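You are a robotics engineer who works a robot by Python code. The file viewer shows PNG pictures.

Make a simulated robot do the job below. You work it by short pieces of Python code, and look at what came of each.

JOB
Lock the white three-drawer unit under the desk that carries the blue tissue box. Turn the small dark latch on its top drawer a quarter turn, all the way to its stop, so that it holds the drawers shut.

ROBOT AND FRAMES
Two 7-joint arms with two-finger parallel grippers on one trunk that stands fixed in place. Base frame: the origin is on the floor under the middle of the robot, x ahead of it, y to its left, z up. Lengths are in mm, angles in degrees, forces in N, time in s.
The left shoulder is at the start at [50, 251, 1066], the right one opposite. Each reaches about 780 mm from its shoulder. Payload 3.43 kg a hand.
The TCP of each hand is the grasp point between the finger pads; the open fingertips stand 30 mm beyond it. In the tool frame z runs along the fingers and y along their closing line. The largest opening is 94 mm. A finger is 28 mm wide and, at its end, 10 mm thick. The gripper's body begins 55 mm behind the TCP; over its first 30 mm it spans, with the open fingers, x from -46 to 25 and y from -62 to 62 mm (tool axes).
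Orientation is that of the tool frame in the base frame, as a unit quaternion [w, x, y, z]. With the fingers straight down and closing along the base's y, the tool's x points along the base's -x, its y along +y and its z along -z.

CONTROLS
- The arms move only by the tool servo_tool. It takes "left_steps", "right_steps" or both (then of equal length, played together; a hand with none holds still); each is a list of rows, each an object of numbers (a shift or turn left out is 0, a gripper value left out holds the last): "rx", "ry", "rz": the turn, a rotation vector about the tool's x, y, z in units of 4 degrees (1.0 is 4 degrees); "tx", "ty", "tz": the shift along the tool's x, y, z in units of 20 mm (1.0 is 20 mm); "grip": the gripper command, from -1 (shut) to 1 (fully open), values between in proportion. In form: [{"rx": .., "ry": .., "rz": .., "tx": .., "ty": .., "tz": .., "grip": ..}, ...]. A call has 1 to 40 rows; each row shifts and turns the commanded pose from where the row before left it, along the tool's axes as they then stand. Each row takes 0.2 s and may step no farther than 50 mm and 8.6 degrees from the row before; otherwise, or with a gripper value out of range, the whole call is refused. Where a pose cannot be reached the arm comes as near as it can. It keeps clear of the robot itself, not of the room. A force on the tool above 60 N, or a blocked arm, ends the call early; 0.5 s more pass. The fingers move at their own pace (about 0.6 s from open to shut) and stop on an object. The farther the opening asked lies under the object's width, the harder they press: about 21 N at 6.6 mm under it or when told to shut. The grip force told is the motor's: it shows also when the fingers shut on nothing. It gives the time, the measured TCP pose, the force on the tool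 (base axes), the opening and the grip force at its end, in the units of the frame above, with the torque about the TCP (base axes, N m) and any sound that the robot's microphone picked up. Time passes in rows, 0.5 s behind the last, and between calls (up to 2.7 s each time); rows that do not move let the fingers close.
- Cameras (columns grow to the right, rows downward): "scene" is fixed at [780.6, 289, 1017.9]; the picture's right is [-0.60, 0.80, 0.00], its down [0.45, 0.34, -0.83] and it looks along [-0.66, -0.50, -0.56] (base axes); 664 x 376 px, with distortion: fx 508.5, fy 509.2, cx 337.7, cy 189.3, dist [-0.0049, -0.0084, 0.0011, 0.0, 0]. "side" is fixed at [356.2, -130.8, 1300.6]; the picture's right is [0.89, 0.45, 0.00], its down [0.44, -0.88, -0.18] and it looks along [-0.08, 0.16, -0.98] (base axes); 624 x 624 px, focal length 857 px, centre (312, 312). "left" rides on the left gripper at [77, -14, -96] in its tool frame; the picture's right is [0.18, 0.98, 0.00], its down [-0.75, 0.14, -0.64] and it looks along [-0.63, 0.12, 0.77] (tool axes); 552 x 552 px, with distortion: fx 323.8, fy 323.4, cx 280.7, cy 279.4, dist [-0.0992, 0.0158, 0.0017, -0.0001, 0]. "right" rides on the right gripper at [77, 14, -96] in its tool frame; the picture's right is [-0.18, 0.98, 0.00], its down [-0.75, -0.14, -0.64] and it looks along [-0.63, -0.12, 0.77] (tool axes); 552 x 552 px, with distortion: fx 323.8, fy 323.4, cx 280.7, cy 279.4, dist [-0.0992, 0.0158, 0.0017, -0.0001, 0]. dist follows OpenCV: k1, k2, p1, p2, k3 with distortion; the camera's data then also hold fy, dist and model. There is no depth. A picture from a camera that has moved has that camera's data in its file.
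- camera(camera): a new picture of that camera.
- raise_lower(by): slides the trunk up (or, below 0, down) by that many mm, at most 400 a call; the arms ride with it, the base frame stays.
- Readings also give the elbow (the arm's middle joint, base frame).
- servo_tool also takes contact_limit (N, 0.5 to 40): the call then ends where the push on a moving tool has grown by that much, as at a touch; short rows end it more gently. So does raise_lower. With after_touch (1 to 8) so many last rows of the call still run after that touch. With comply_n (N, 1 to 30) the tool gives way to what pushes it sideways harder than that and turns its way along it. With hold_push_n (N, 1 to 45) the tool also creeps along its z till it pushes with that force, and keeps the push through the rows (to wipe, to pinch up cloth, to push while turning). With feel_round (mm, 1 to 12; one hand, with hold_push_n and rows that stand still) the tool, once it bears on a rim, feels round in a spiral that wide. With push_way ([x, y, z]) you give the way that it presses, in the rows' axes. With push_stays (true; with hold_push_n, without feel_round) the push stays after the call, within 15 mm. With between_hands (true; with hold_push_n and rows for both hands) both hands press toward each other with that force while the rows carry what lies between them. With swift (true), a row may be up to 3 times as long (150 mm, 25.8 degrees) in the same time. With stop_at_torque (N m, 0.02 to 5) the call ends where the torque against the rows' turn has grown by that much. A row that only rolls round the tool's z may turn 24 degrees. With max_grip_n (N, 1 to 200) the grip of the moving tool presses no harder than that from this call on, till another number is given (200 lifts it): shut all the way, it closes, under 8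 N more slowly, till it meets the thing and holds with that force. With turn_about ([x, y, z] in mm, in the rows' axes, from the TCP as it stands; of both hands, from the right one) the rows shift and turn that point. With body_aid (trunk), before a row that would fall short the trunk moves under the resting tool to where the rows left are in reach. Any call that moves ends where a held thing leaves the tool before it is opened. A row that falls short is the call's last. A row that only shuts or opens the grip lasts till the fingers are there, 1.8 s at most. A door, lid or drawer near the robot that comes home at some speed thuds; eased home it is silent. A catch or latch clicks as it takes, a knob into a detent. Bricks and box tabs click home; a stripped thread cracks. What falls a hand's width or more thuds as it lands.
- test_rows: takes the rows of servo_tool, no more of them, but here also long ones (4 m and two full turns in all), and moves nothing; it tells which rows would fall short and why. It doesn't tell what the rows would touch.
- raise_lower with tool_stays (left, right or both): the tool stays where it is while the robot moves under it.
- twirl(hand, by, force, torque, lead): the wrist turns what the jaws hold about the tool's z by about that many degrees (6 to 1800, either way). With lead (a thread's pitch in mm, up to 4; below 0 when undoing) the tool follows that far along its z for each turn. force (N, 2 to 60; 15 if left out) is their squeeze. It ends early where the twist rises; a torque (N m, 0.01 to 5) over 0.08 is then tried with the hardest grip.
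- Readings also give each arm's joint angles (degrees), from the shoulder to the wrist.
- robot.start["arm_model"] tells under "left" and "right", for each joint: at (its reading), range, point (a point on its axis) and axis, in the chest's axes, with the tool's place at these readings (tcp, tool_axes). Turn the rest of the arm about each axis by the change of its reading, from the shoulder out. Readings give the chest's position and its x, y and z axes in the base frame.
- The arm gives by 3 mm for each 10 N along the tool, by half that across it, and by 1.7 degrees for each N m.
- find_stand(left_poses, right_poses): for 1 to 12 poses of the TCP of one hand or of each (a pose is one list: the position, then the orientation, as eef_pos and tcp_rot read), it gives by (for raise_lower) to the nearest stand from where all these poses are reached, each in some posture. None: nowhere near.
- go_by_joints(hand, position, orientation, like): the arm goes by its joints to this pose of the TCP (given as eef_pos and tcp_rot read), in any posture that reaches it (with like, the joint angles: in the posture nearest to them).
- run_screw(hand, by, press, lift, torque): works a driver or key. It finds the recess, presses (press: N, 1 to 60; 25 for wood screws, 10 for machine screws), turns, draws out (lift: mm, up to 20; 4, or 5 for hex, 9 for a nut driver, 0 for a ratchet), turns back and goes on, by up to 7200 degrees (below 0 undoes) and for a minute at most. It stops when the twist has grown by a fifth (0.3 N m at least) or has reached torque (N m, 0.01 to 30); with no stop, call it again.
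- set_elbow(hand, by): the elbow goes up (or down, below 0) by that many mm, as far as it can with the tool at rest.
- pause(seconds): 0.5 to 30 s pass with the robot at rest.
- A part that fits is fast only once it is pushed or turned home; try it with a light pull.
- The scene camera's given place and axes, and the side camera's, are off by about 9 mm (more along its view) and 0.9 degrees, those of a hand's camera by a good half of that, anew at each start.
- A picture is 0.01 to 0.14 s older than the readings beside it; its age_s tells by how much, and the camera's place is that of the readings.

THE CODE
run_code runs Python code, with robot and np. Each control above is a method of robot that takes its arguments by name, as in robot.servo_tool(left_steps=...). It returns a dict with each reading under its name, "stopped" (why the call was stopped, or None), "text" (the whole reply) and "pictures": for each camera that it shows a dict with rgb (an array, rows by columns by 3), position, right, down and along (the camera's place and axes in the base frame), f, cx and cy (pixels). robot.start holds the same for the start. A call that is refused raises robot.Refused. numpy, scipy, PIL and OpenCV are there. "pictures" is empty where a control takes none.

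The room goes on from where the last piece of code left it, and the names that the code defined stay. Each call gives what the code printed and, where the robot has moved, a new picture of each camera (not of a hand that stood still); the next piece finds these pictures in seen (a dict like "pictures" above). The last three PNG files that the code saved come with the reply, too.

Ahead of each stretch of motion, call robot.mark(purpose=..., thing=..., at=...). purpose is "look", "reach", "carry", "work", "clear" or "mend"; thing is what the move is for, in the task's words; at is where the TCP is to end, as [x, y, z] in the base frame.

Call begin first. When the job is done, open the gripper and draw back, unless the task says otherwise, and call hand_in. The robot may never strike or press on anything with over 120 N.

Request:
begin()

```text
The code runs in /workdir/runs/start0.
clock: 0.0
left_eef_pos: [384.4, 120.8, 691.7]
left_tcp_rot: [0.0, 0.0, 1.0, 0.0]
left_contact_force: [-0.9, 0.1, 0.0]
left_moment: [0.02, 0.02, -0.01]
left_finger_gap: 94.2
left_gripper_force: 0.0
left_joint angles: [12.8, -4.4, -21.1, 100.9, 0.6, -114.4, 21.8]
left_elbow: [131.6, 222.5, 784.2]
right_eef_pos: [342.3, -214.3, 685.4]
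right_tcp_rot: [0.0, 0.0, 1.0, 0.0]
right_contact_force: [-0.1, 1.0, -0.5]
right_moment: [-0.01, 0.0, -0.01]
right_finger_gap: 93.9
right_gripper_force: 0.1
right_joint angles: [18.4, 36.6, -41.5, 114.5, 40.0, -101.0, 48.1]
right_elbow: [139.8, -417.9, 836.1]
trunk travel left (down, up): [-282.0, 150.0]
chest position: [-1.2, 0.2, 1066.4]
chest axes: [[1.0, 0.0, 0.0], [0.0, 1.0, 0.0], [0.0, 0.0, 1.0]]
at 0 s; pictures: scene, right, left, side
```

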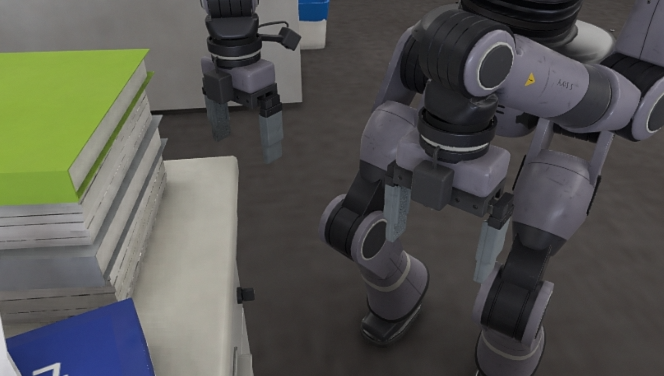

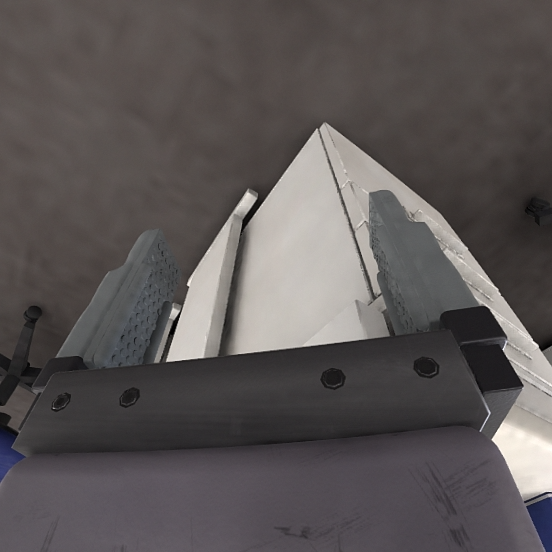

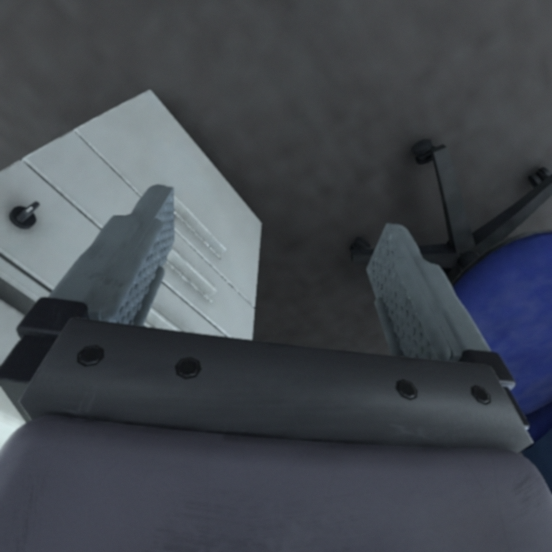

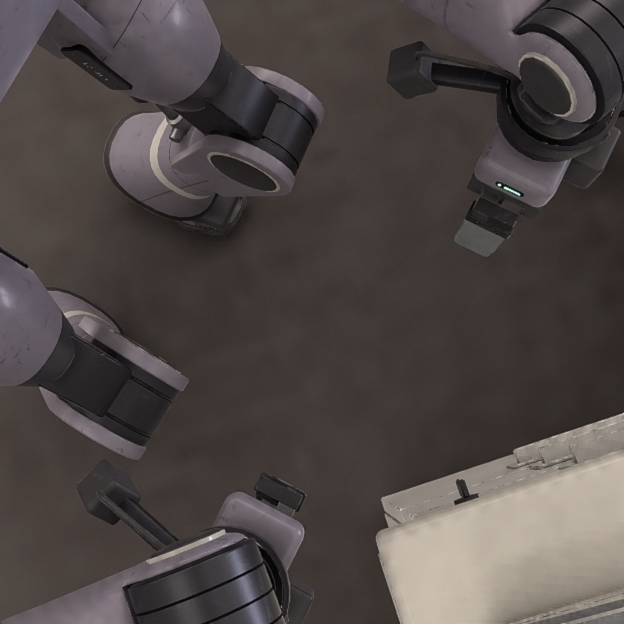

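```python
from PIL import Image
import cv2
P=robot.start['pictures']
for k,v in P.items():
    print(k,{a:(b if a!='rgb' else b.shape) for a,b in v.items()})
print({k:v for k,v in robot.start.items() if k not in('pictures',)})
def crop(im,x0,y0,x1,y1,s,name,gain=1):
    a=np.clip(im[y0:y1,x0:x1].astype(float)*gain,0,255).astype(np.uint8)
    Image.fromarray(a).resize(((x1-x0)*s,(y1-y0)*s),Image.BICUBIC).save(name)
crop(P['scene']['rgb'],210,260,290,340,10,'a.png',1.5)
crop(P['side']['rgb'],425,455,505,535,10,'b.png',1.3)
crop(P['left']['rgb'],0,175,80,255,10,'c.png',1.3)
```

```text
scene {'position': array([ 780.6,  289. , 1017.9]), 'right': array([-0.6001,  0.8   ,  0.    ]), 'down': array([ 0.4478,  0.3359, -0.8287]), 'along': array([-0.6629, -0.4972, -0.5598]), 'f': 508.5, 'cx': 337.7, 'cy': 189.3, 'fy': 509.2, 'dist': array([-0.0049, -0.0084,  0.0011,  0.    ,  0.    ]), 'model': 'radial', 'age_s': 0.035, 'rgb': (376, 664, 3)}
right {'position': array([ 265.2, -199.7,  782.2]), 'right': array([ 1.834e-01,  9.830e-01, -7.000e-04]), 'down': array([ 0.7534, -0.1401,  0.6426]), 'along': array([ 0.6315, -0.1184, -0.7663]), 'f': 323.8, 'cx': 280.7, 'cy': 279.4, 'fy': 323.4, 'dist': array([-0.0992,  0.0158,  0.0017, -0.0001,  0.    ]), 'model': 'radial', 'age_s': 0.03, 'rgb': (552, 552, 3)}
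left {'position': array([308.4, 107.5, 788.6]), 'right': array([-1.844e-01,  9.828e-01, -5.000e-04]), 'down': array([0.7533, 0.1416, 0.6423]), 'along': array([ 0.6314,  0.118 , -0.7665]), 'f': 323.8, 'cx': 280.7, 'cy': 279.4, 'fy': 323.4, 'dist': array([-0.0992,  0.0158,  0.0017, -0.0001,  0.    ]), 'model': 'radial', 'age_s': 0.035, 'rgb': (552, 552, 3)}
side {'position': array([ 356.2, -130.8, 1300.6]), 'right': array([0.8928, 0.4505, 0.    ]), 'down': array([ 0.4431, -0.8782, -0.1803]), 'along': array([-0.0812,  0.1609, -0.9836]), 'f': 857.2, 'cx': 312.0, 'cy': 312.0, 'age_s': 0.045, 'rgb': (624, 624, 3)}
{'stopped': None, 'text': 'clock: 0.0\nleft_eef_pos: [384.4, 120.8, 691.7]\nleft_tcp_rot: [0.0, 0.0, 1.0, 0.0]\nleft_contact_force: [-0.9, 0.1, 0.0]\nleft_moment: [0.02, 0.02, -0.01]\nleft_finger_gap: 94.2\nleft_gripper_force: 0.0\nleft_joint angles: [12.8, -4.4, -21.1, 100.9, 0.6, -114.4, 21.8]\nleft_elbow: [131.6, 222.5, 784.2]\nright_eef_pos: [342.3, -214.3, 685.4]\nright_tcp_rot: [0.0, 0.0, 1.0, 0.0]\nright_contact_force: [-0.1, 1.0, -0.5]\nright_moment: [-0.01, 0.0, -0.01]\nright_finger_gap: 93.9\nright_gripper_force: 0.1\nright_joint angles: [18.4, 36.6, -41.5, 114.5, 40.0, -101.0, 48.1]\nright_elbow: [139.8, -417.9, 836.1]\ntrunk travel left (down, up): [-282.0, 150.0]\nchest position: [-1.2, 0.2, 1066.4]\nchest axes: [[1.0, 0.0, 0.0], [0.0, 1.0, 0.0], [0.0, 0.0, 1.0]]', 'clock': 0.0, 'left_eef_pos': [384.4, 120.8, 691.7], 'left_tcp_rot': [0.0, 0.0, 1.0, 0.0], 'left_contact_force': [-0.9, 0.1, 0.0], 'left_moment': [0.02, 0.02, -0.01], 'left_finger_gap': 94.2, 'left_gripper_force': 0.0, 'left_joint angles': [12.8, -4.4, -21.1, 100.9, 0.6, -114.4, 21.8], 'left_elbow': [131.6, 222.5, 784.2], 'right_eef_pos': [342.3, -214.3, 685.4], 'right_tcp_rot': [0.0, 0.0, 1.0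, 0.0], 'right_contact_force': [-0.1, 1.0, -0.5], 'right_moment': [-0.01, 0.0, -0.01], 'right_finger_gap': 93.9, 'right_gripper_force': 0.1, 'right_joint angles': [18.4, 36.6, -41.5, 114.5, 40.0, -101.0, 48.1], 'right_elbow': [139.8, -417.9, 836.1], 'trunk travel left (down, up)': [-282.0, 150.0], 'chest position': [-1.2, 0.2, 1066.4], 'chest axes': [[1.0, 0.0, 0.0], [0.0, 1.0, 0.0], [0.0, 0.0, 1.0]], 'arm_model': {'left': {'at': [12.78, -4.45, -21.11, 100.86, 0.58, -114.35, 21.78], 'range': [[-66.0, 170.0], [-23.0, 147.0], [-147.0, 147.0], [2.0, 144.0], [-164.0, 164.0], [-115.0, 115.0], [-172.0, 172.0]], 'point': [[50.0, 186.7, 0.0], [50.0, 251.1, 0.0], [69.7, 244.2, -86.8], [133.7, 220.9, -284.7], [219.4, 186.9, -264.9], [385.1, 120.7, -184.1], [385.1, 120.7, -239.1]], 'axis': [[0.0, -1.0, 0.0], [0.9752, 0.0, 0.2212], [-0.2205, 0.0775, 0.9723], [-0.3672, -0.9301, -0.0091], [-0.8459, 0.338, -0.4125], [-0.3711, -0.9286, 0.0001], [-0.0002, 0.0002, 1.0]], 'slides': [False, False, False, False, False, False, False], 'tcp': [385.1, 120.6, -374.1], 'tool_axes': [[-1.0, 0.0, -0.0002], [0.0, 1.0, -0.0002], [0.0002, -0.0002, -1.0]]}, 'right': {'at': [18.36, 36.57, -41.49, 114.53, 40.03, -100.97, 48.12], 'range': [[-66.0, 170.0], [-23.0, 147.0], [-147.0, 147.0], [2.0, 144.0], [-164.0, 164.0], [-115.0, 115.0], [-172.0, 172.0]], 'point': [[50.0, -186.7, 0.0], [50.0, -251.1, 0.0], [72.6, -304.3, -68.1], [142.0, -417.8, -229.6], [213.9, -356.8, -227.1], [342.1, -213.6, -189.8], [342.2, -213.6, -244.8]], 'axis': [[0.0, -1.0, 0.0], [-0.9491, 0.0, -0.315], [0.253, -0.5958, -0.7623], [0.4882, -0.6016, 0.6322], [0.6548, 0.7314, 0.1903], [0.7449, -0.6671, 0.001], [0.0007, -0.0007, -1.0]], 'slides': [False, False, False, False, False, False, False], 'tcp': [342.3, -213.7, -379.8], 'tool_axes':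 [[-1.0, -0.0006, -0.0007], [-0.0006, 1.0, -0.0007], [0.0007, -0.0007, -1.0]]}}}
at 0 s; pictures: a.png, b.png, c.png
```

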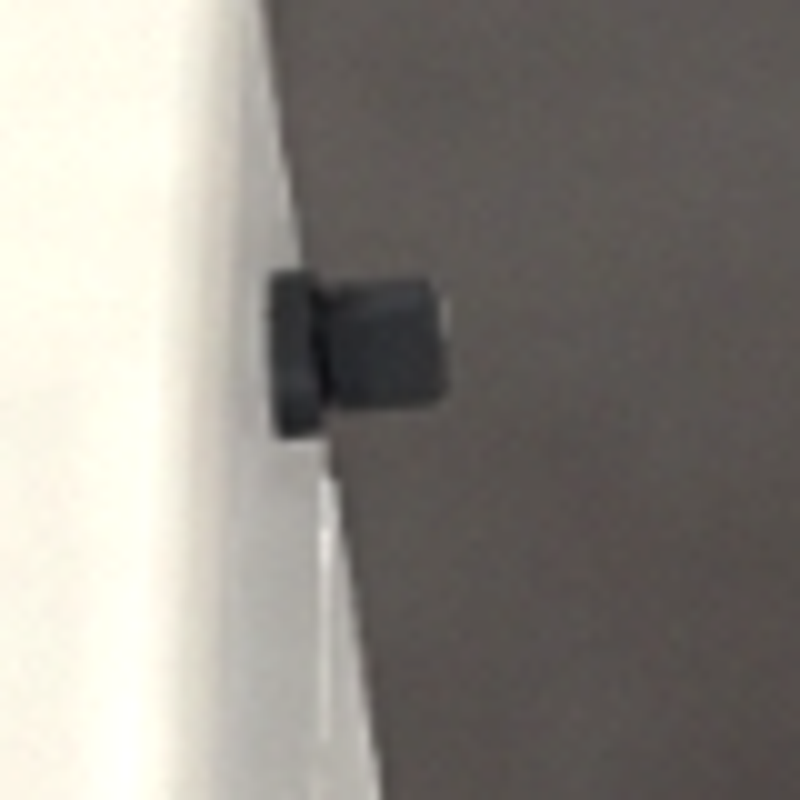

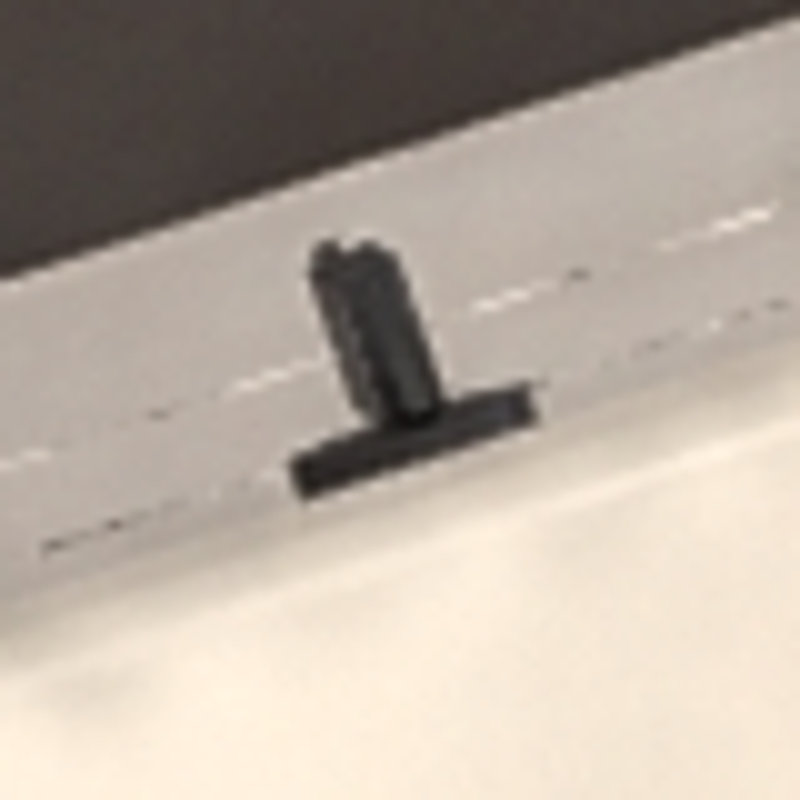

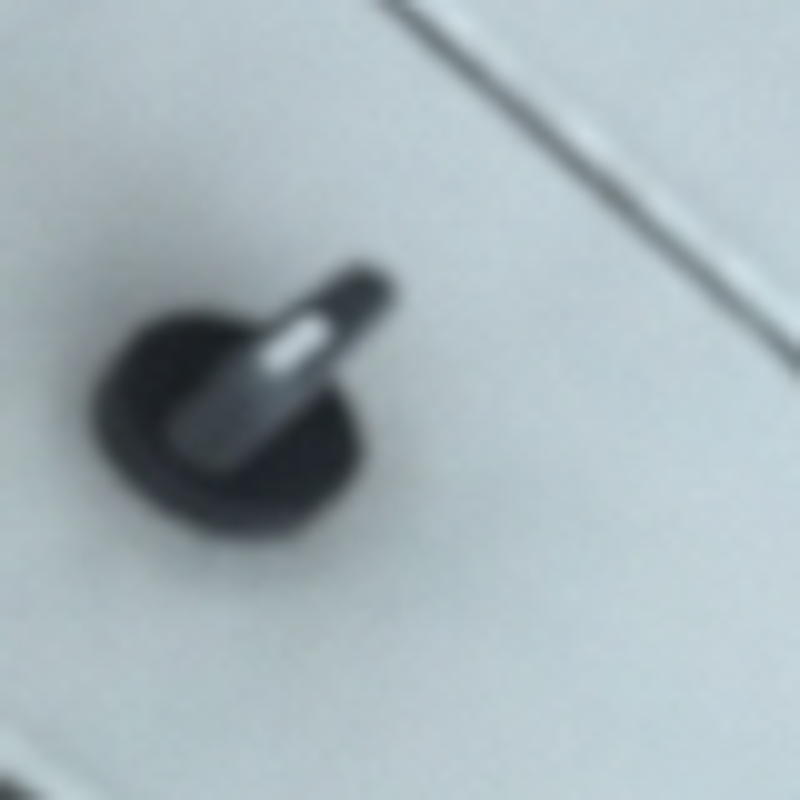

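```python
def ray(c,u,v):
    K=np.array([[c['f'],0,c['cx']],[0,c.get('fy',c['f']),c['cy']],[0,0,1]])
    d=np.array(c.get('dist',np.zeros(5)),float)
    x,y=cv2.undistortPointsIter(np.array([[[u,v]]],float),K,d,None,None,(3,100,1e-10))[0,0]
    r=x*np.array(c['right'])+y*np.array(c['down'])+np.array(c['along'])
    return np.array(c['position'],float),r/np.linalg.norm(r)
def proj(c,p):
    K=np.array([[c['f'],0,c['cx']],[0,c.get('fy',c['f']),c['cy']],[0,0,1]])
    d=np.array(c.get('dist',np.zeros(5)),float)
    q=(np.atleast_2d(p)-c['position'])@np.array([c['right'],c['down'],c['along']]).T
    return cv2.projectPoints(q.astype(float),np.zeros(3),np.zeros(3),K,d)[0][:,0]
def tri(rs):
    A=np.zeros((3,3));b=np.zeros(3)
    for o,r in rs:
        M=np.eye(3)-np.outer(r,r);A+=M;b+=M@o
    p=np.linalg.solve(A,b)
    return p,[np.linalg.norm(np.cross(p-o,r)).round(1) for o,r in rs]
def atz(c,u,v,z):
    o,r=ray(c,u,v);return o+r*(z-o[2])/r[2]
S,D,L,R=P['scene'],P['side'],P['left'],P['right']
print('tip centre',tri([ray(S,254,294.5),ray(D,459,479.5),ray(L,32.5,206.5)]))
print('base centre',tri([ray(S,241.5,295),ray(D,465.5,496.5),ray(L,23.3,215.5)]))
print('side+left',tri([ray(D,459,479.5),ray(L,32.5,206.5)]),tri([ray(S,254,294.5),ray(L,32.5,206.5)]),tri([ray(S,254,294.5),ray(D,459,479.5)]))
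for k in P: Image.fromarray(P[k]['rgb']).resize((P[k]['rgb'].shape[1]*2,P[k]['rgb'].shape[0]*2),Image.BICUBIC).save(k+'.png')
crop(D['rgb'],360,390,624,624,4,'a.png')
crop(L['rgb'],0,70,280,440,3,'b.png',1.2)
crop(S['rgb'],0,30,330,376,3,'c.png',1.0)
```

```text
tip centre (array([471.47215612, -81.82631083, 539.98986309]), [np.float64(4.0), np.float64(3.1), np.float64(4.9)])
base centre (array([482.24687621, -92.87974913, 540.98820647]), [np.float64(3.7), np.float64(3.4), np.float64(5.1)])
side+left (array([471.02653629, -83.04761355, 543.65843815]), [np.float64(3.3), np.float64(3.3)]) (array([469.5982863 , -83.11177881, 538.50736441]), [np.float64(4.1), np.float64(4.1)]) (array([473.01710869, -79.44659183, 538.81233108]), [np.float64(2.3), np.float64(2.3)])
at 0 s; pictures: a.png, b.png, c.png
```

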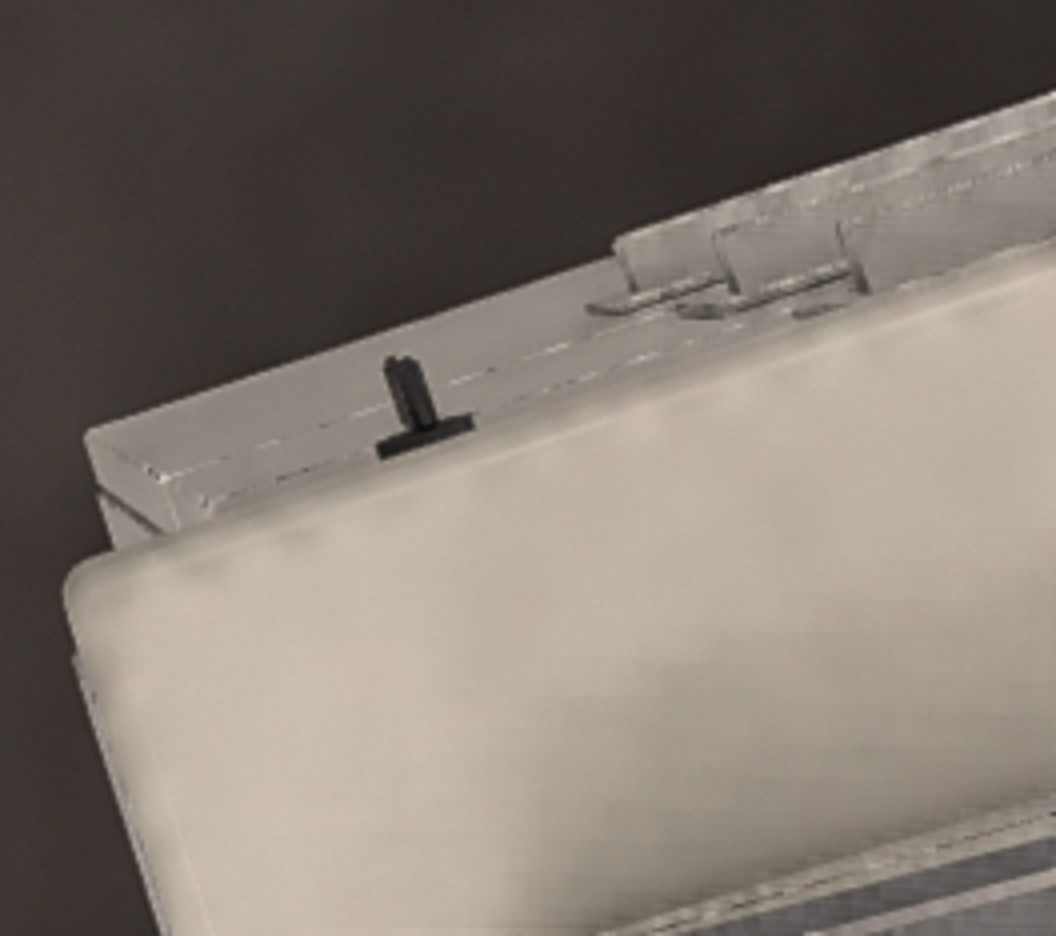

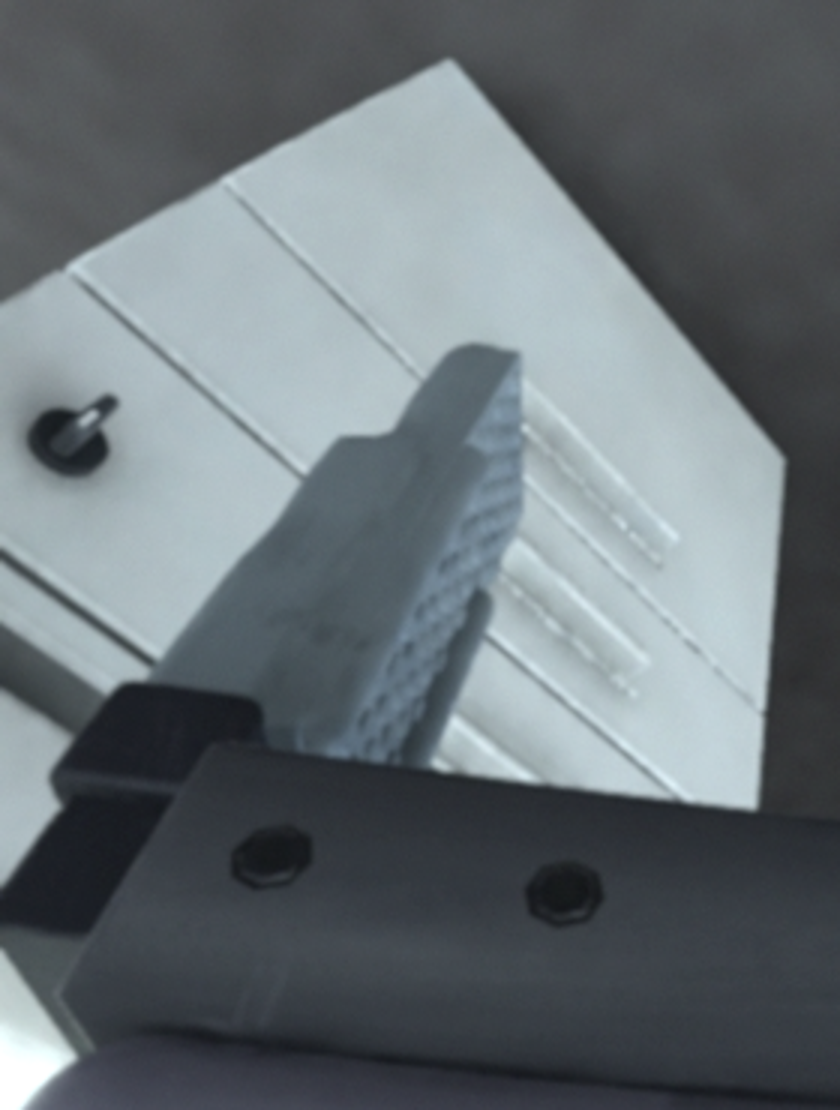

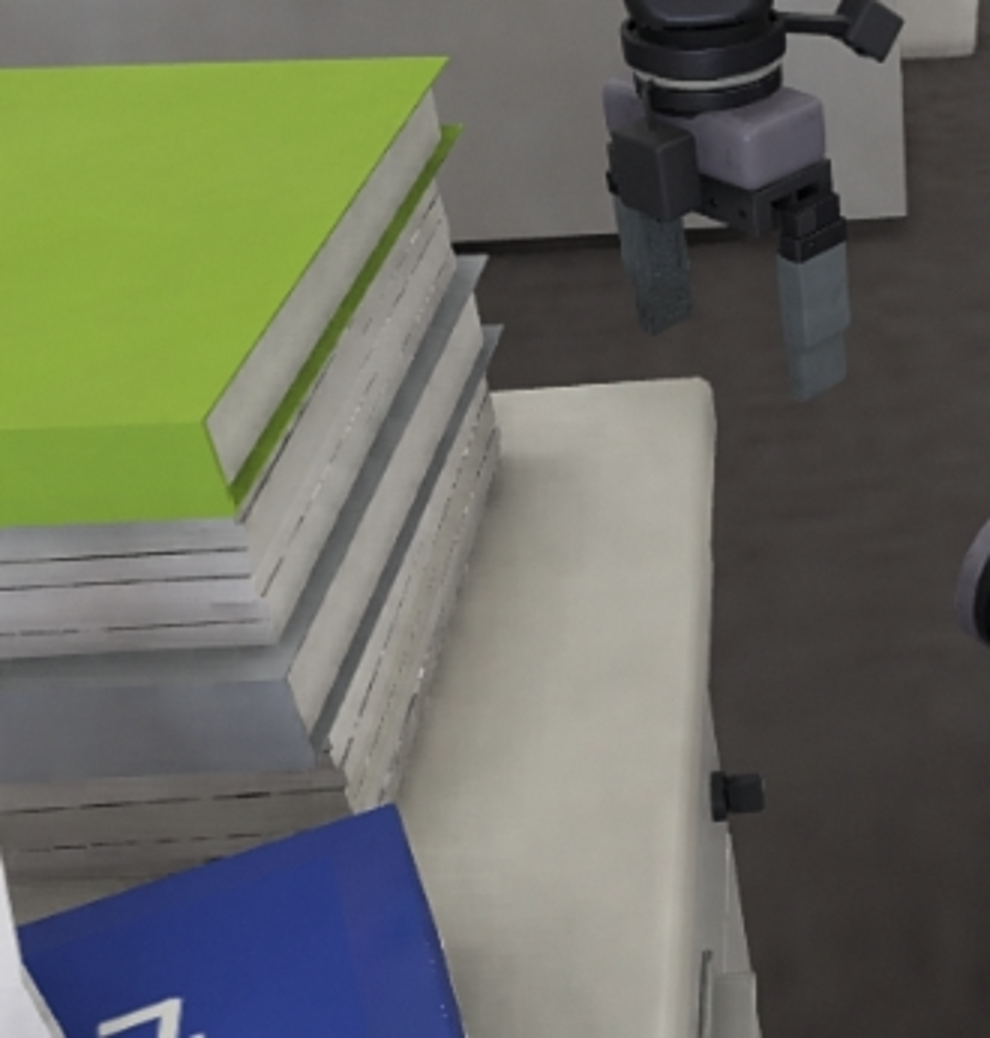

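```python
print('desk corner',tri([ray(S,236,157.5),ray(D,378,536)]))
print('unit bottom corner',tri([ray(D,381,497.5),ray(L,150.3,89.5),ray(R,324,122)]))
print('seam1 corner',tri([ray(D,403,509),ray(L,75,130)]), 'seam2',tri([ray(D,411,515),ray(L,23.5,159)]))
def hd(a,b):
    d=b-a;return np.degrees(np.arctan2(d[1],d[0])).round(1),np.linalg.norm(d).round(0),a.round(0),b.round(0)
print(hd(atz(D,381,497.5,20),atz(D,513,454,20)))
print(hd(atz(L,150.3,89.5,20),atz(L,262,223,20)))
print(hd(atz(L,75,130,310),atz(L,255,308,310)))
print(hd(atz(L,23.5,159,460),atz(L,230,336,460)))
for z in (700,720):
  print(hd(atz(D,388,528,z),atz(D,624,450,z)),hd(atz(S,238.5,170,z),atz(S,236.5,260,z)))
# latch dims from the side
for n,(u,v) in dict(b1=(454.2,501),b2=(477.8,493.5),b1b=(455.3,505),b2b=(478.9,497.2),t1=(456,479.5),t2=(464.5,479)).items():print(n,atz(D,u,v,541).round(1))
print('handle',atz(D,570,446,560))
crop(R['rgb'],140,100,480,380,3,'a.png',1.0)
```

```text
desk corner (array([ 415.34460284, -149.04123311,  691.41412355]), [np.float64(2.6), np.float64(2.6)])
unit bottom corner (array([ 458.62325725, -133.47264565,   52.1927572 ]), [np.float64(11.8), np.float64(4.6), np.float64(9.7)])
seam1 corner (array([ 457.011127  , -125.86225044,  377.92901154]), [np.float64(3.3), np.float64(3.3)]) seam2 (array([ 455.70676126, -127.65585445,  480.7107226 ]), [np.float64(2.0), np.float64(2.0)])
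(np.float64(44.6), np.float64(205.0), array([ 465., -122.,   20.]), array([611.,  22.,  20.]))
(np.float64(45.1), np.float64(406.0), array([ 468., -148.,   20.]), array([754., 139.,  20.]))
(np.float64(44.8), np.float64(438.0), array([ 478., -166.,  310.]), array([789., 143., 310.]))
(np.float64(45.3), np.float64(346.0), array([ 464., -144.,  460.]), array([707., 102., 460.]))
(np.float64(44.5), np.float64(172.0), array([ 420., -143.,  700.]), array([543., -22., 700.])) (np.float64(45.4), np.float64(159.0), array([ 442., -112.,  700.]), array([554.,   2., 700.]))
(np.float64(44.5), np.float64(167.0), array([ 418., -142.,  720.]), array([537., -26., 720.])) (np.float64(45.4), np.float64(149.0), array([463., -87., 720.]), array([568.,  20., 720.]))
b1 [478.4 -99.6 541. ]
b2 [494.  -84.6 541. ]
b1b [ 480.7 -102.3  541. ]
b2b [496.1 -87.1 541. ]
t1 [472.  -82.4 541. ]
t2 [478.5 -78.6 541. ]
handle [544.15734789 -14.26343785 560.        ]
at 0 s; pictures: a.png
```

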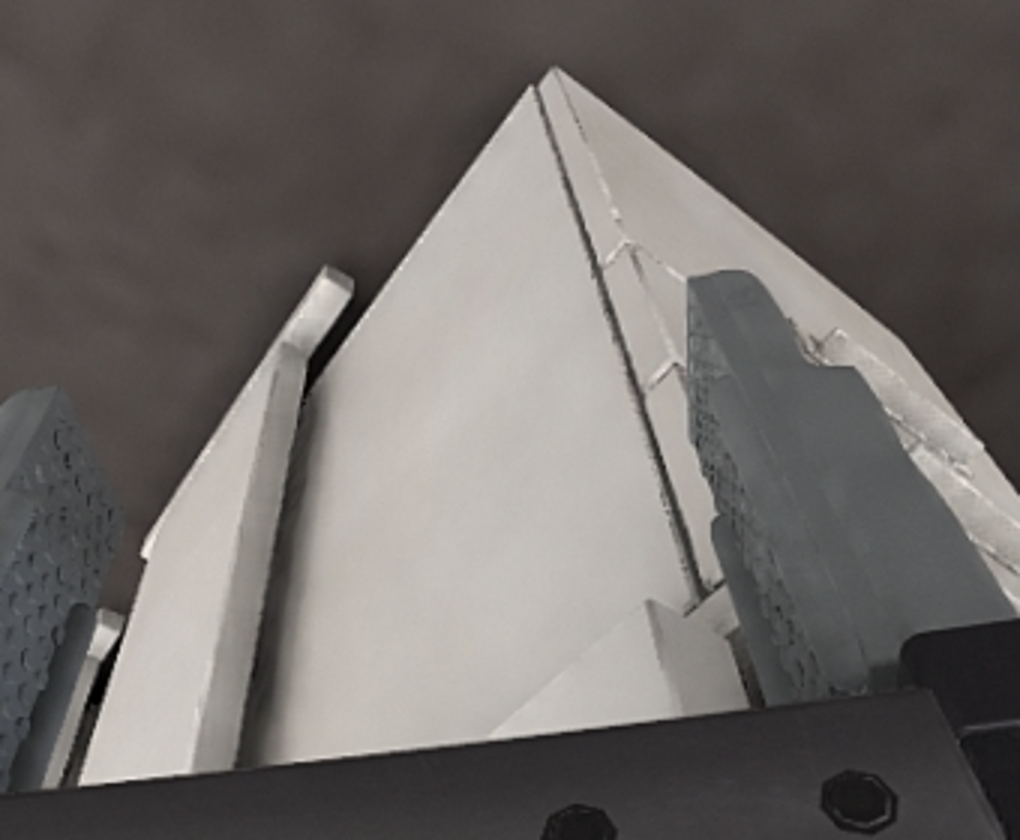

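```python
from scipy.spatial.transform import Rotation as Rot, Slerp
def q2R(q): return Rot.from_quat([q[1],q[2],q[3],q[0]])
def R2q(R): x,y,z,w=R.as_quat(); return [float(w),float(x),float(y),float(z)]
a=np.array([1,-1,0])/2**.5
xt=np.array([0,0,-1.]);R0=Rot.from_matrix(np.array([xt,np.cross(a,xt),a]).T)
tip=np.array([471.5,-82,540.])
G=tip-a*18
def pose(p,R): return [float(v) for v in p]+R2q(R)
rz=lambda d:Rot.from_rotvec([0,0,np.radians(d)])
print(robot.find_stand(left_poses=[pose(G-a*60,R0),pose(G,R0),pose(G,R0*rz(95)),pose(G,R0*rz(-95))])['text'])
for d in (0,95,-95,180): print(d,robot.find_stand(left_poses=[pose(G,R0*rz(d))])['text'])
def rows_to(p0,Ra,p1,Rb,n,grip=None,ease=False):
    sl=Slerp([0,1],Rot.concatenate([Ra,Rb]));out=[];pp,RR=np.array(p0,float),Ra
    for i in range(1,n+1):
        s=i/n
        if ease: s=0.5*s+0.5*(1-np.cos(np.pi*s))/2
        p=np.array(p0)+(np.array(p1)-p0)*s;Rn=sl(s)
        t=RR.inv().apply(p-pp)/20;r=np.degrees((RR.inv()*Rn).as_rotvec())/4
        row=dict(tx=t[0],ty=t[1],tz=t[2],rx=r[0],ry=r[1],rz=r[2]);row={k:float(v) for k,v in row.items()}
        if grip is not None: row['grip']=grip
        out.append(row);pp,RR=p,Rn
    return out
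st=robot.start
print(robot.test_rows(left_steps=rows_to(st['left_eef_pos'],q2R(st['left_tcp_rot']),G-a*50,R0,14))['text'])
print('knees',tri([ray(S,352,228),ray(D,135,400)]),tri([ray(S,515,305),ray(D,265,130)]))
```

```text
by: -100.0
0 by: -100.0
95 by: -200.0
-95 by: -100.0
180 by: -200.0
left hand would fall short: row 14 (row 14: joint 7 at its end (1 is at the shoulder); short by 8.0 mm and 4.0 degrees; the last pose is in reach with the trunk moved by -100.0 mm; with body_aid the robot looks for a place from which the rows are in reach)
knees (array([ 159.40837487, -147.63394966,  415.99952272]), [np.float64(3.8), np.float64(3.8)]) (array([144.4471766 , 173.84116255, 402.26014761]), [np.float64(2.2), np.float64(2.2)])
at 0 s; pictures: scene, side
```

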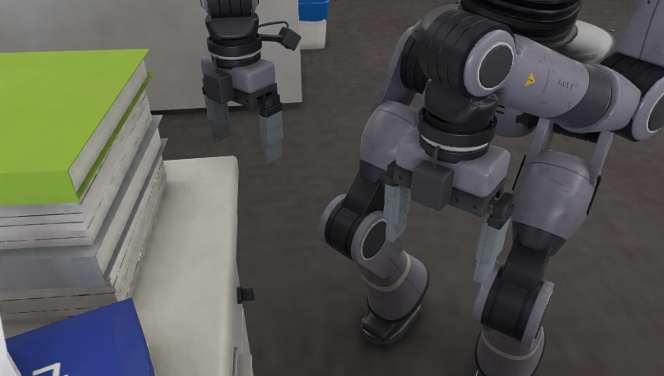

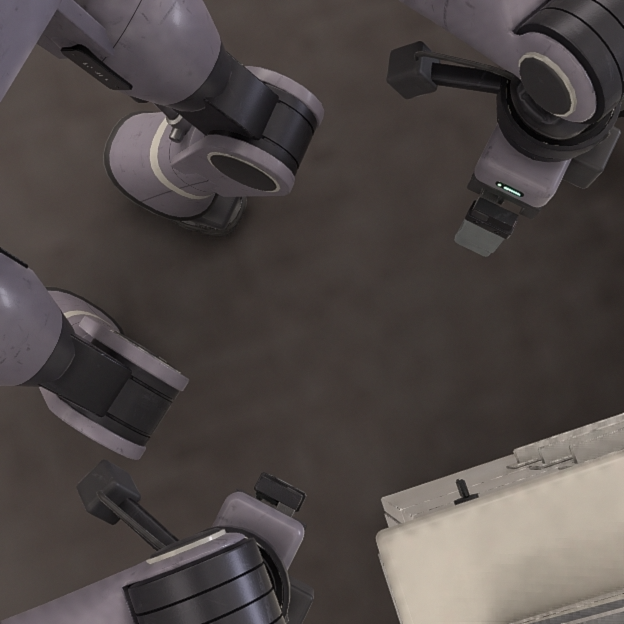

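```python
from scipy.optimize import least_squares
M=robot.start['arm_model']['left']
def fk(q,chest):
    T=np.eye(4);pts=[]
    for i in range(7):
        ax=np.array(M['axis'][i]);pt=np.array(M['point'][i])
        pts.append((T@np.r_[pt,1])[:3]+chest)
        Rm=Rot.from_rotvec(ax/np.linalg.norm(ax)*np.radians(q[i]-M['at'][i])).as_matrix()
        A=np.eye(4);A[:3,:3]=Rm;A[:3,3]=pt-Rm@pt;T=T@A
    return (T@np.r_[M['tcp'],1])[:3]+chest,Rot.from_matrix(T[:3,:3]@np.array(M['tool_axes']).T),pts
lo,hi=np.array(M['range']).T
def ik(p,Rr,q0,chest,w=0.02,fix=None):
    def f(q):
        pp,RR,_=fk(q,chest)
        e=np.r_[pp-p,np.degrees((RR*Rr.inv()).as_rotvec())*3,w*(q-q0)]
        if fix is not None: e=np.r_[e,(q[fix[0]]-fix[1])]
        return e
    s=least_squares(f,np.clip(q0,lo+.1,hi-.1),bounds=(lo,hi));return s.x,np.linalg.norm(s.fun[:6])
q0=np.array(M['at'])
for dz in (-100,-150,-200):
    ch=np.array([-1.2,.2,1066.4+dz]);q=q0.copy()
    p0=np.array(st['left_eef_pos'])+[0,0,dz];sl=Slerp([0,1],Rot.concatenate([q2R(st['left_tcp_rot']),R0]))
    for s in np.linspace(0,1,15):
        q,e=ik(p0+(G-a*50-p0)*s,sl(s),q,ch)
    print(dz,q.round(0),round(e,1),fk(q,ch)[2][3].round(0))
    for j2 in (-15,0,15,30,45):
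        qq,e=ik(G,R0,q,ch,fix=(1,j2));print('   G',qq.round(0),round(e,1),fk(qq,ch)[2][3].round(0))
```

```text
-100 [  6.   6. -46.  66.   2.  24.   7.] 0.0 [ 96. 269. 672.]
   G [  6. -15. -15.  54. -56.  33.  37.] 0.0 [ 97. 170. 684.]
   G [ 15.  -0. -51.  54.  11.  26.   2.] 0.0 [140. 236. 683.]
   G [ 33.   7. -89.  55.  72.  38. -25.] 2.5 [209. 268. 716.]
   G [ 33.   8. -90.  57.  74.  37. -27.] 6.6 [211. 274. 717.]
   G [ 33.   9. -90.  59.  75.  36. -29.] 10.5 [212. 280. 718.]
-150 [  5.  10. -46.  81.   4.  13.   6.] 0.0 [ 86. 288. 623.]
   G [  1. -15. -17.  70. -75.  28.  57.] 0.1 [ 71. 169. 630.]
   G [  9.   0. -41.  70. -17.  14.  23.] 0.0 [110. 239. 625.]
   G [ 35.  13. -87.  70.  85.  33. -40.] 0.6 [217. 298. 674.]
   G [ 36.  14. -90.  72.  88.  34. -42.] 4.1 [223. 303. 679.]
   G [ 37.  15. -90.  73.  89.  33. -42.] 7.5 [223. 307. 681.]
-200 [  4.  12. -45.  93.   6.   3.   5.] 0.0 [ 83. 299. 574.]
   G [ -2. -15. -19.  83. -96.  25.  80.] 0.1 [ 58. 168. 580.]
   G [  6.   0. -38.  83. -66.   7.  70.] 0.3 [ 97. 240. 572.]
   G [ 27.  15. -71.  83.  91.  20. -59.] 0.1 [186. 309. 608.]
   G [ 40.  18. -90.  84. 103.  33. -56.] 2.8 [236. 323. 645.]
   G [ 40.  18. -90.  84. 104.  32. -56.] 6.1 [236. 326. 647.]
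at 0 s; pictures: none, as the robot has not moved
```

```python
print('right-hand box',atz(D,314,592,745),'desk edge',atz(D,392,592,691))
PRE=G-a*45
robot.mark(purpose="reach",thing="small dark latch on the top drawer",at=[float(v) for v in PRE])
r=robot.raise_lower(by=-110);print(r['text'])
path=rows_to(r['left_eef_pos'],q2R(r['left_tcp_rot']),PRE,R0,16,grip=-0.2,ease=True)
for s in (1,-1):
    print(robot.test_rows(left_steps=path+[dict(tz=2.25)]+[dict(rz=2.0*s)]*13)['text'])
```

```text
right-hand box [ 391.17204085 -197.37028985  745.        ] desk edge [ 442.07590505 -179.86982129  691.        ]
clock: 1.9
left_eef_pos: [384.3, 121.7, 583.2]
left_tcp_rot: [0.001, 0.0, 1.0, 0.0]
left_contact_force: [-1.1, -0.7, 0.0]
left_moment: [0.01, 0.02, -0.02]
left_finger_gap: 94.2
left_gripper_force: 0.0
left_joint angles: [12.8, -4.5, -21.1, 101.1, 0.5, -114.6, 21.8]
left_elbow: [133.5, 223.0, 670.4]
right_eef_pos: [342.6, -213.0, 576.8]
right_tcp_rot: [0.001, 0.0, 1.0, 0.0]
right_contact_force: [-0.7, 0.3, -0.4]
right_moment: [0.02, 0.0, -0.02]
right_finger_gap: 93.9
right_gripper_force: 0.1
right_joint angles: [18.5, 36.6, -41.5, 114.6, 40.2, -101.0, 48.2]
right_elbow: [142.9, -416.6, 726.1]
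trunk travel left (down, up): [-172.0, 260.0]
chest position: [0.1, -0.4, 956.7]
chest axes: [[1.0, 0.0, 0.0], [0.0, 1.0, 0.0], [0.0, 0.0, 1.0]]
every row is in reach
every row is in reach
at 2 s; pictures: scene, right, left, side
```

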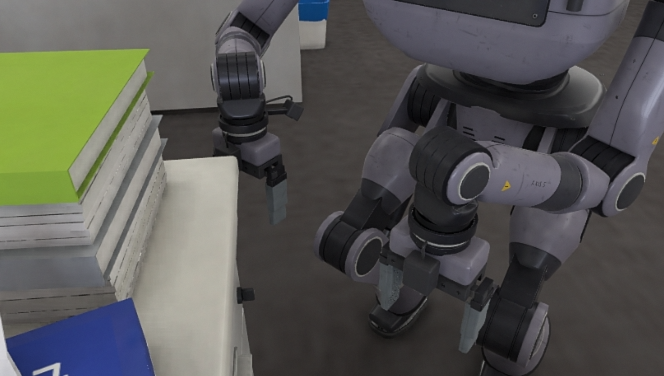

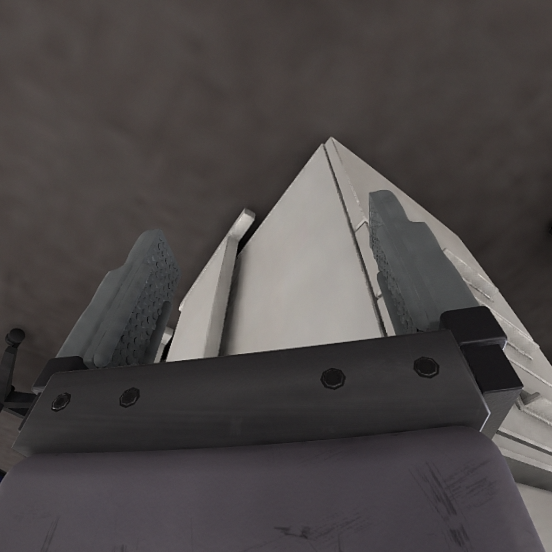

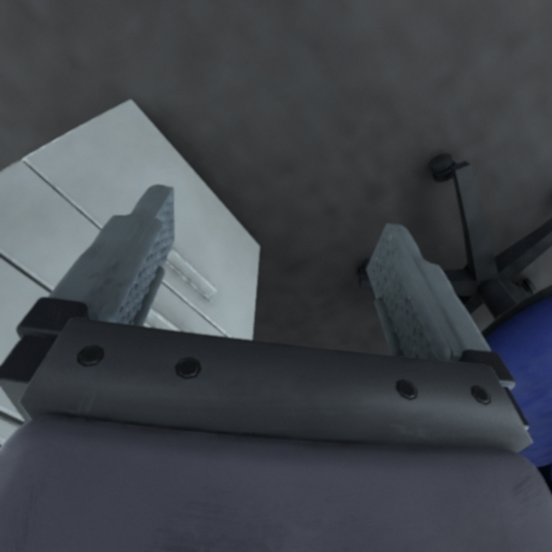

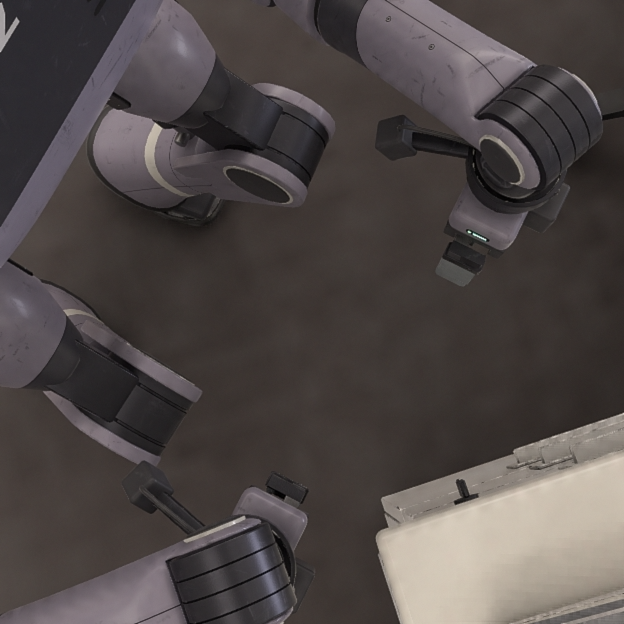

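```python
P1=dict(seen)
r=robot.servo_tool(left_steps=path);print(r['text'])
```

```text
clock: 5.9
left_eef_pos: [427.3, -40.0, 538.7]
left_tcp_rot: [0.655, 0.27, 0.652, -0.27]
left_contact_force: [-0.4, 0.2, -0.3]
left_moment: [-0.02, 0.01, -0.01]
left_finger_gap: 37.7
left_gripper_force: 0.0
left_joint angles: [6.4, 6.1, -46.1, 68.2, 2.0, 21.7, 6.9]
left_elbow: [96.8, 269.1, 664.6]
right_eef_pos: [341.6, -214.1, 575.4]
right_tcp_rot: [0.0, 0.0, 1.0, 0.0]
right_contact_force: [-0.2, -0.4, 0.1]
right_moment: [0.0, 0.0, 0.01]
right_finger_gap: 93.9
right_gripper_force: 0.1
right_joint angles: [18.4, 36.6, -41.6, 114.5, 40.1, -100.9, 48.2]
right_elbow: [142.9, -416.6, 726.1]
left joints allow a turn about the tool's z of: [30.0, -200.0]
trunk travel left (down, up): [-172.0, 260.0]
chest position: [0.1, -0.4, 956.9]
chest axes: [[1.0, 0.0, 0.0], [0.0, 1.0, 0.0], [0.0, 0.0, 1.0]]
at 6 s; pictures: scene, left, side
```

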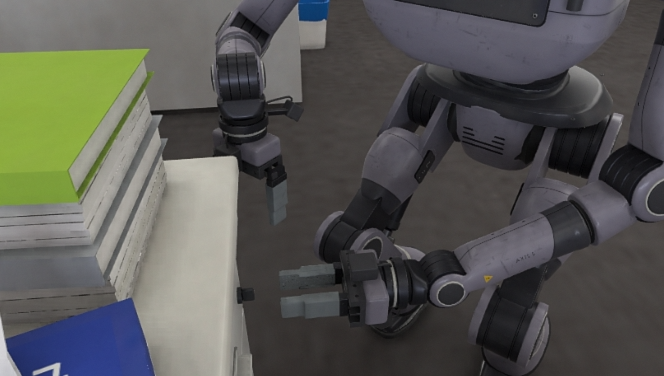

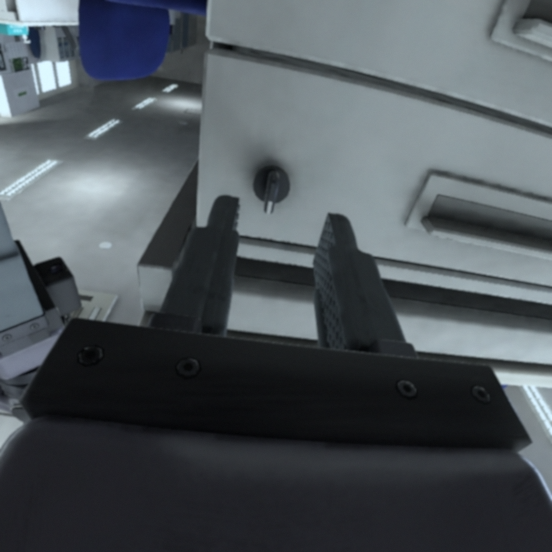

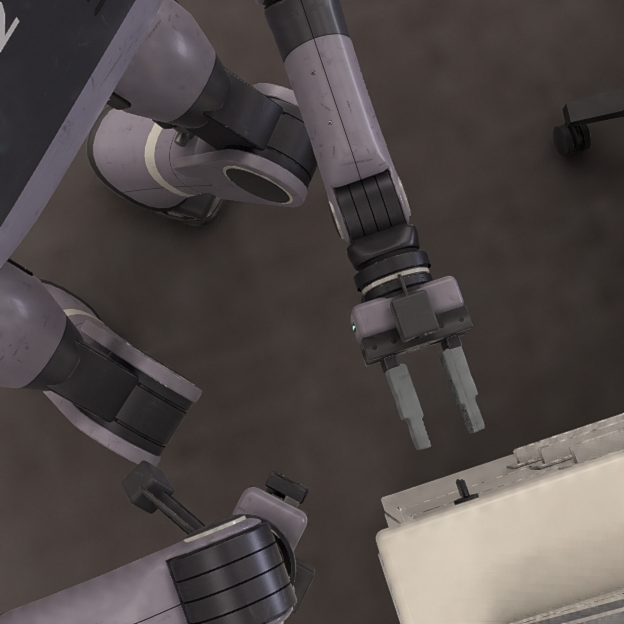

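```python
P2=dict(seen);S2,D2,L2=P2['scene'],P2['side'],P2['left']
pT=np.array(r['left_eef_pos']);RT=q2R(r['left_tcp_rot']);g=r['left_finger_gap']/2
from PIL import ImageDraw
def overlay(c,x0,y0,x1,y1,s,name,pts,gain=1):
    crop(c['rgb'],x0,y0,x1,y1,s,name,gain);im=Image.open(name);d=ImageDraw.Draw(im)
    for u,v in proj(c,np.array(pts)):
        x,y=(u+.5-x0)*s,(v+.5-y0)*s;d.ellipse([x-3,y-3,x+3,y+3],outline=(255,0,0))
    im.save(name)
pts=[pT+RT.apply([x,sy*y,30]) for x in(-10,0,10) for sy in(1,-1) for y in (g,)]+[tip]
overlay(S2,225,245,345,335,9,'a.png',pts,1.4)
overlay(D2,390,395,510,515,8,'b.png',pts,1.2)
overlay(L2,195,145,365,285,6,'c.png',pts,1.6)
```

```text
at 6 s; pictures: a.png, b.png, c.png
```

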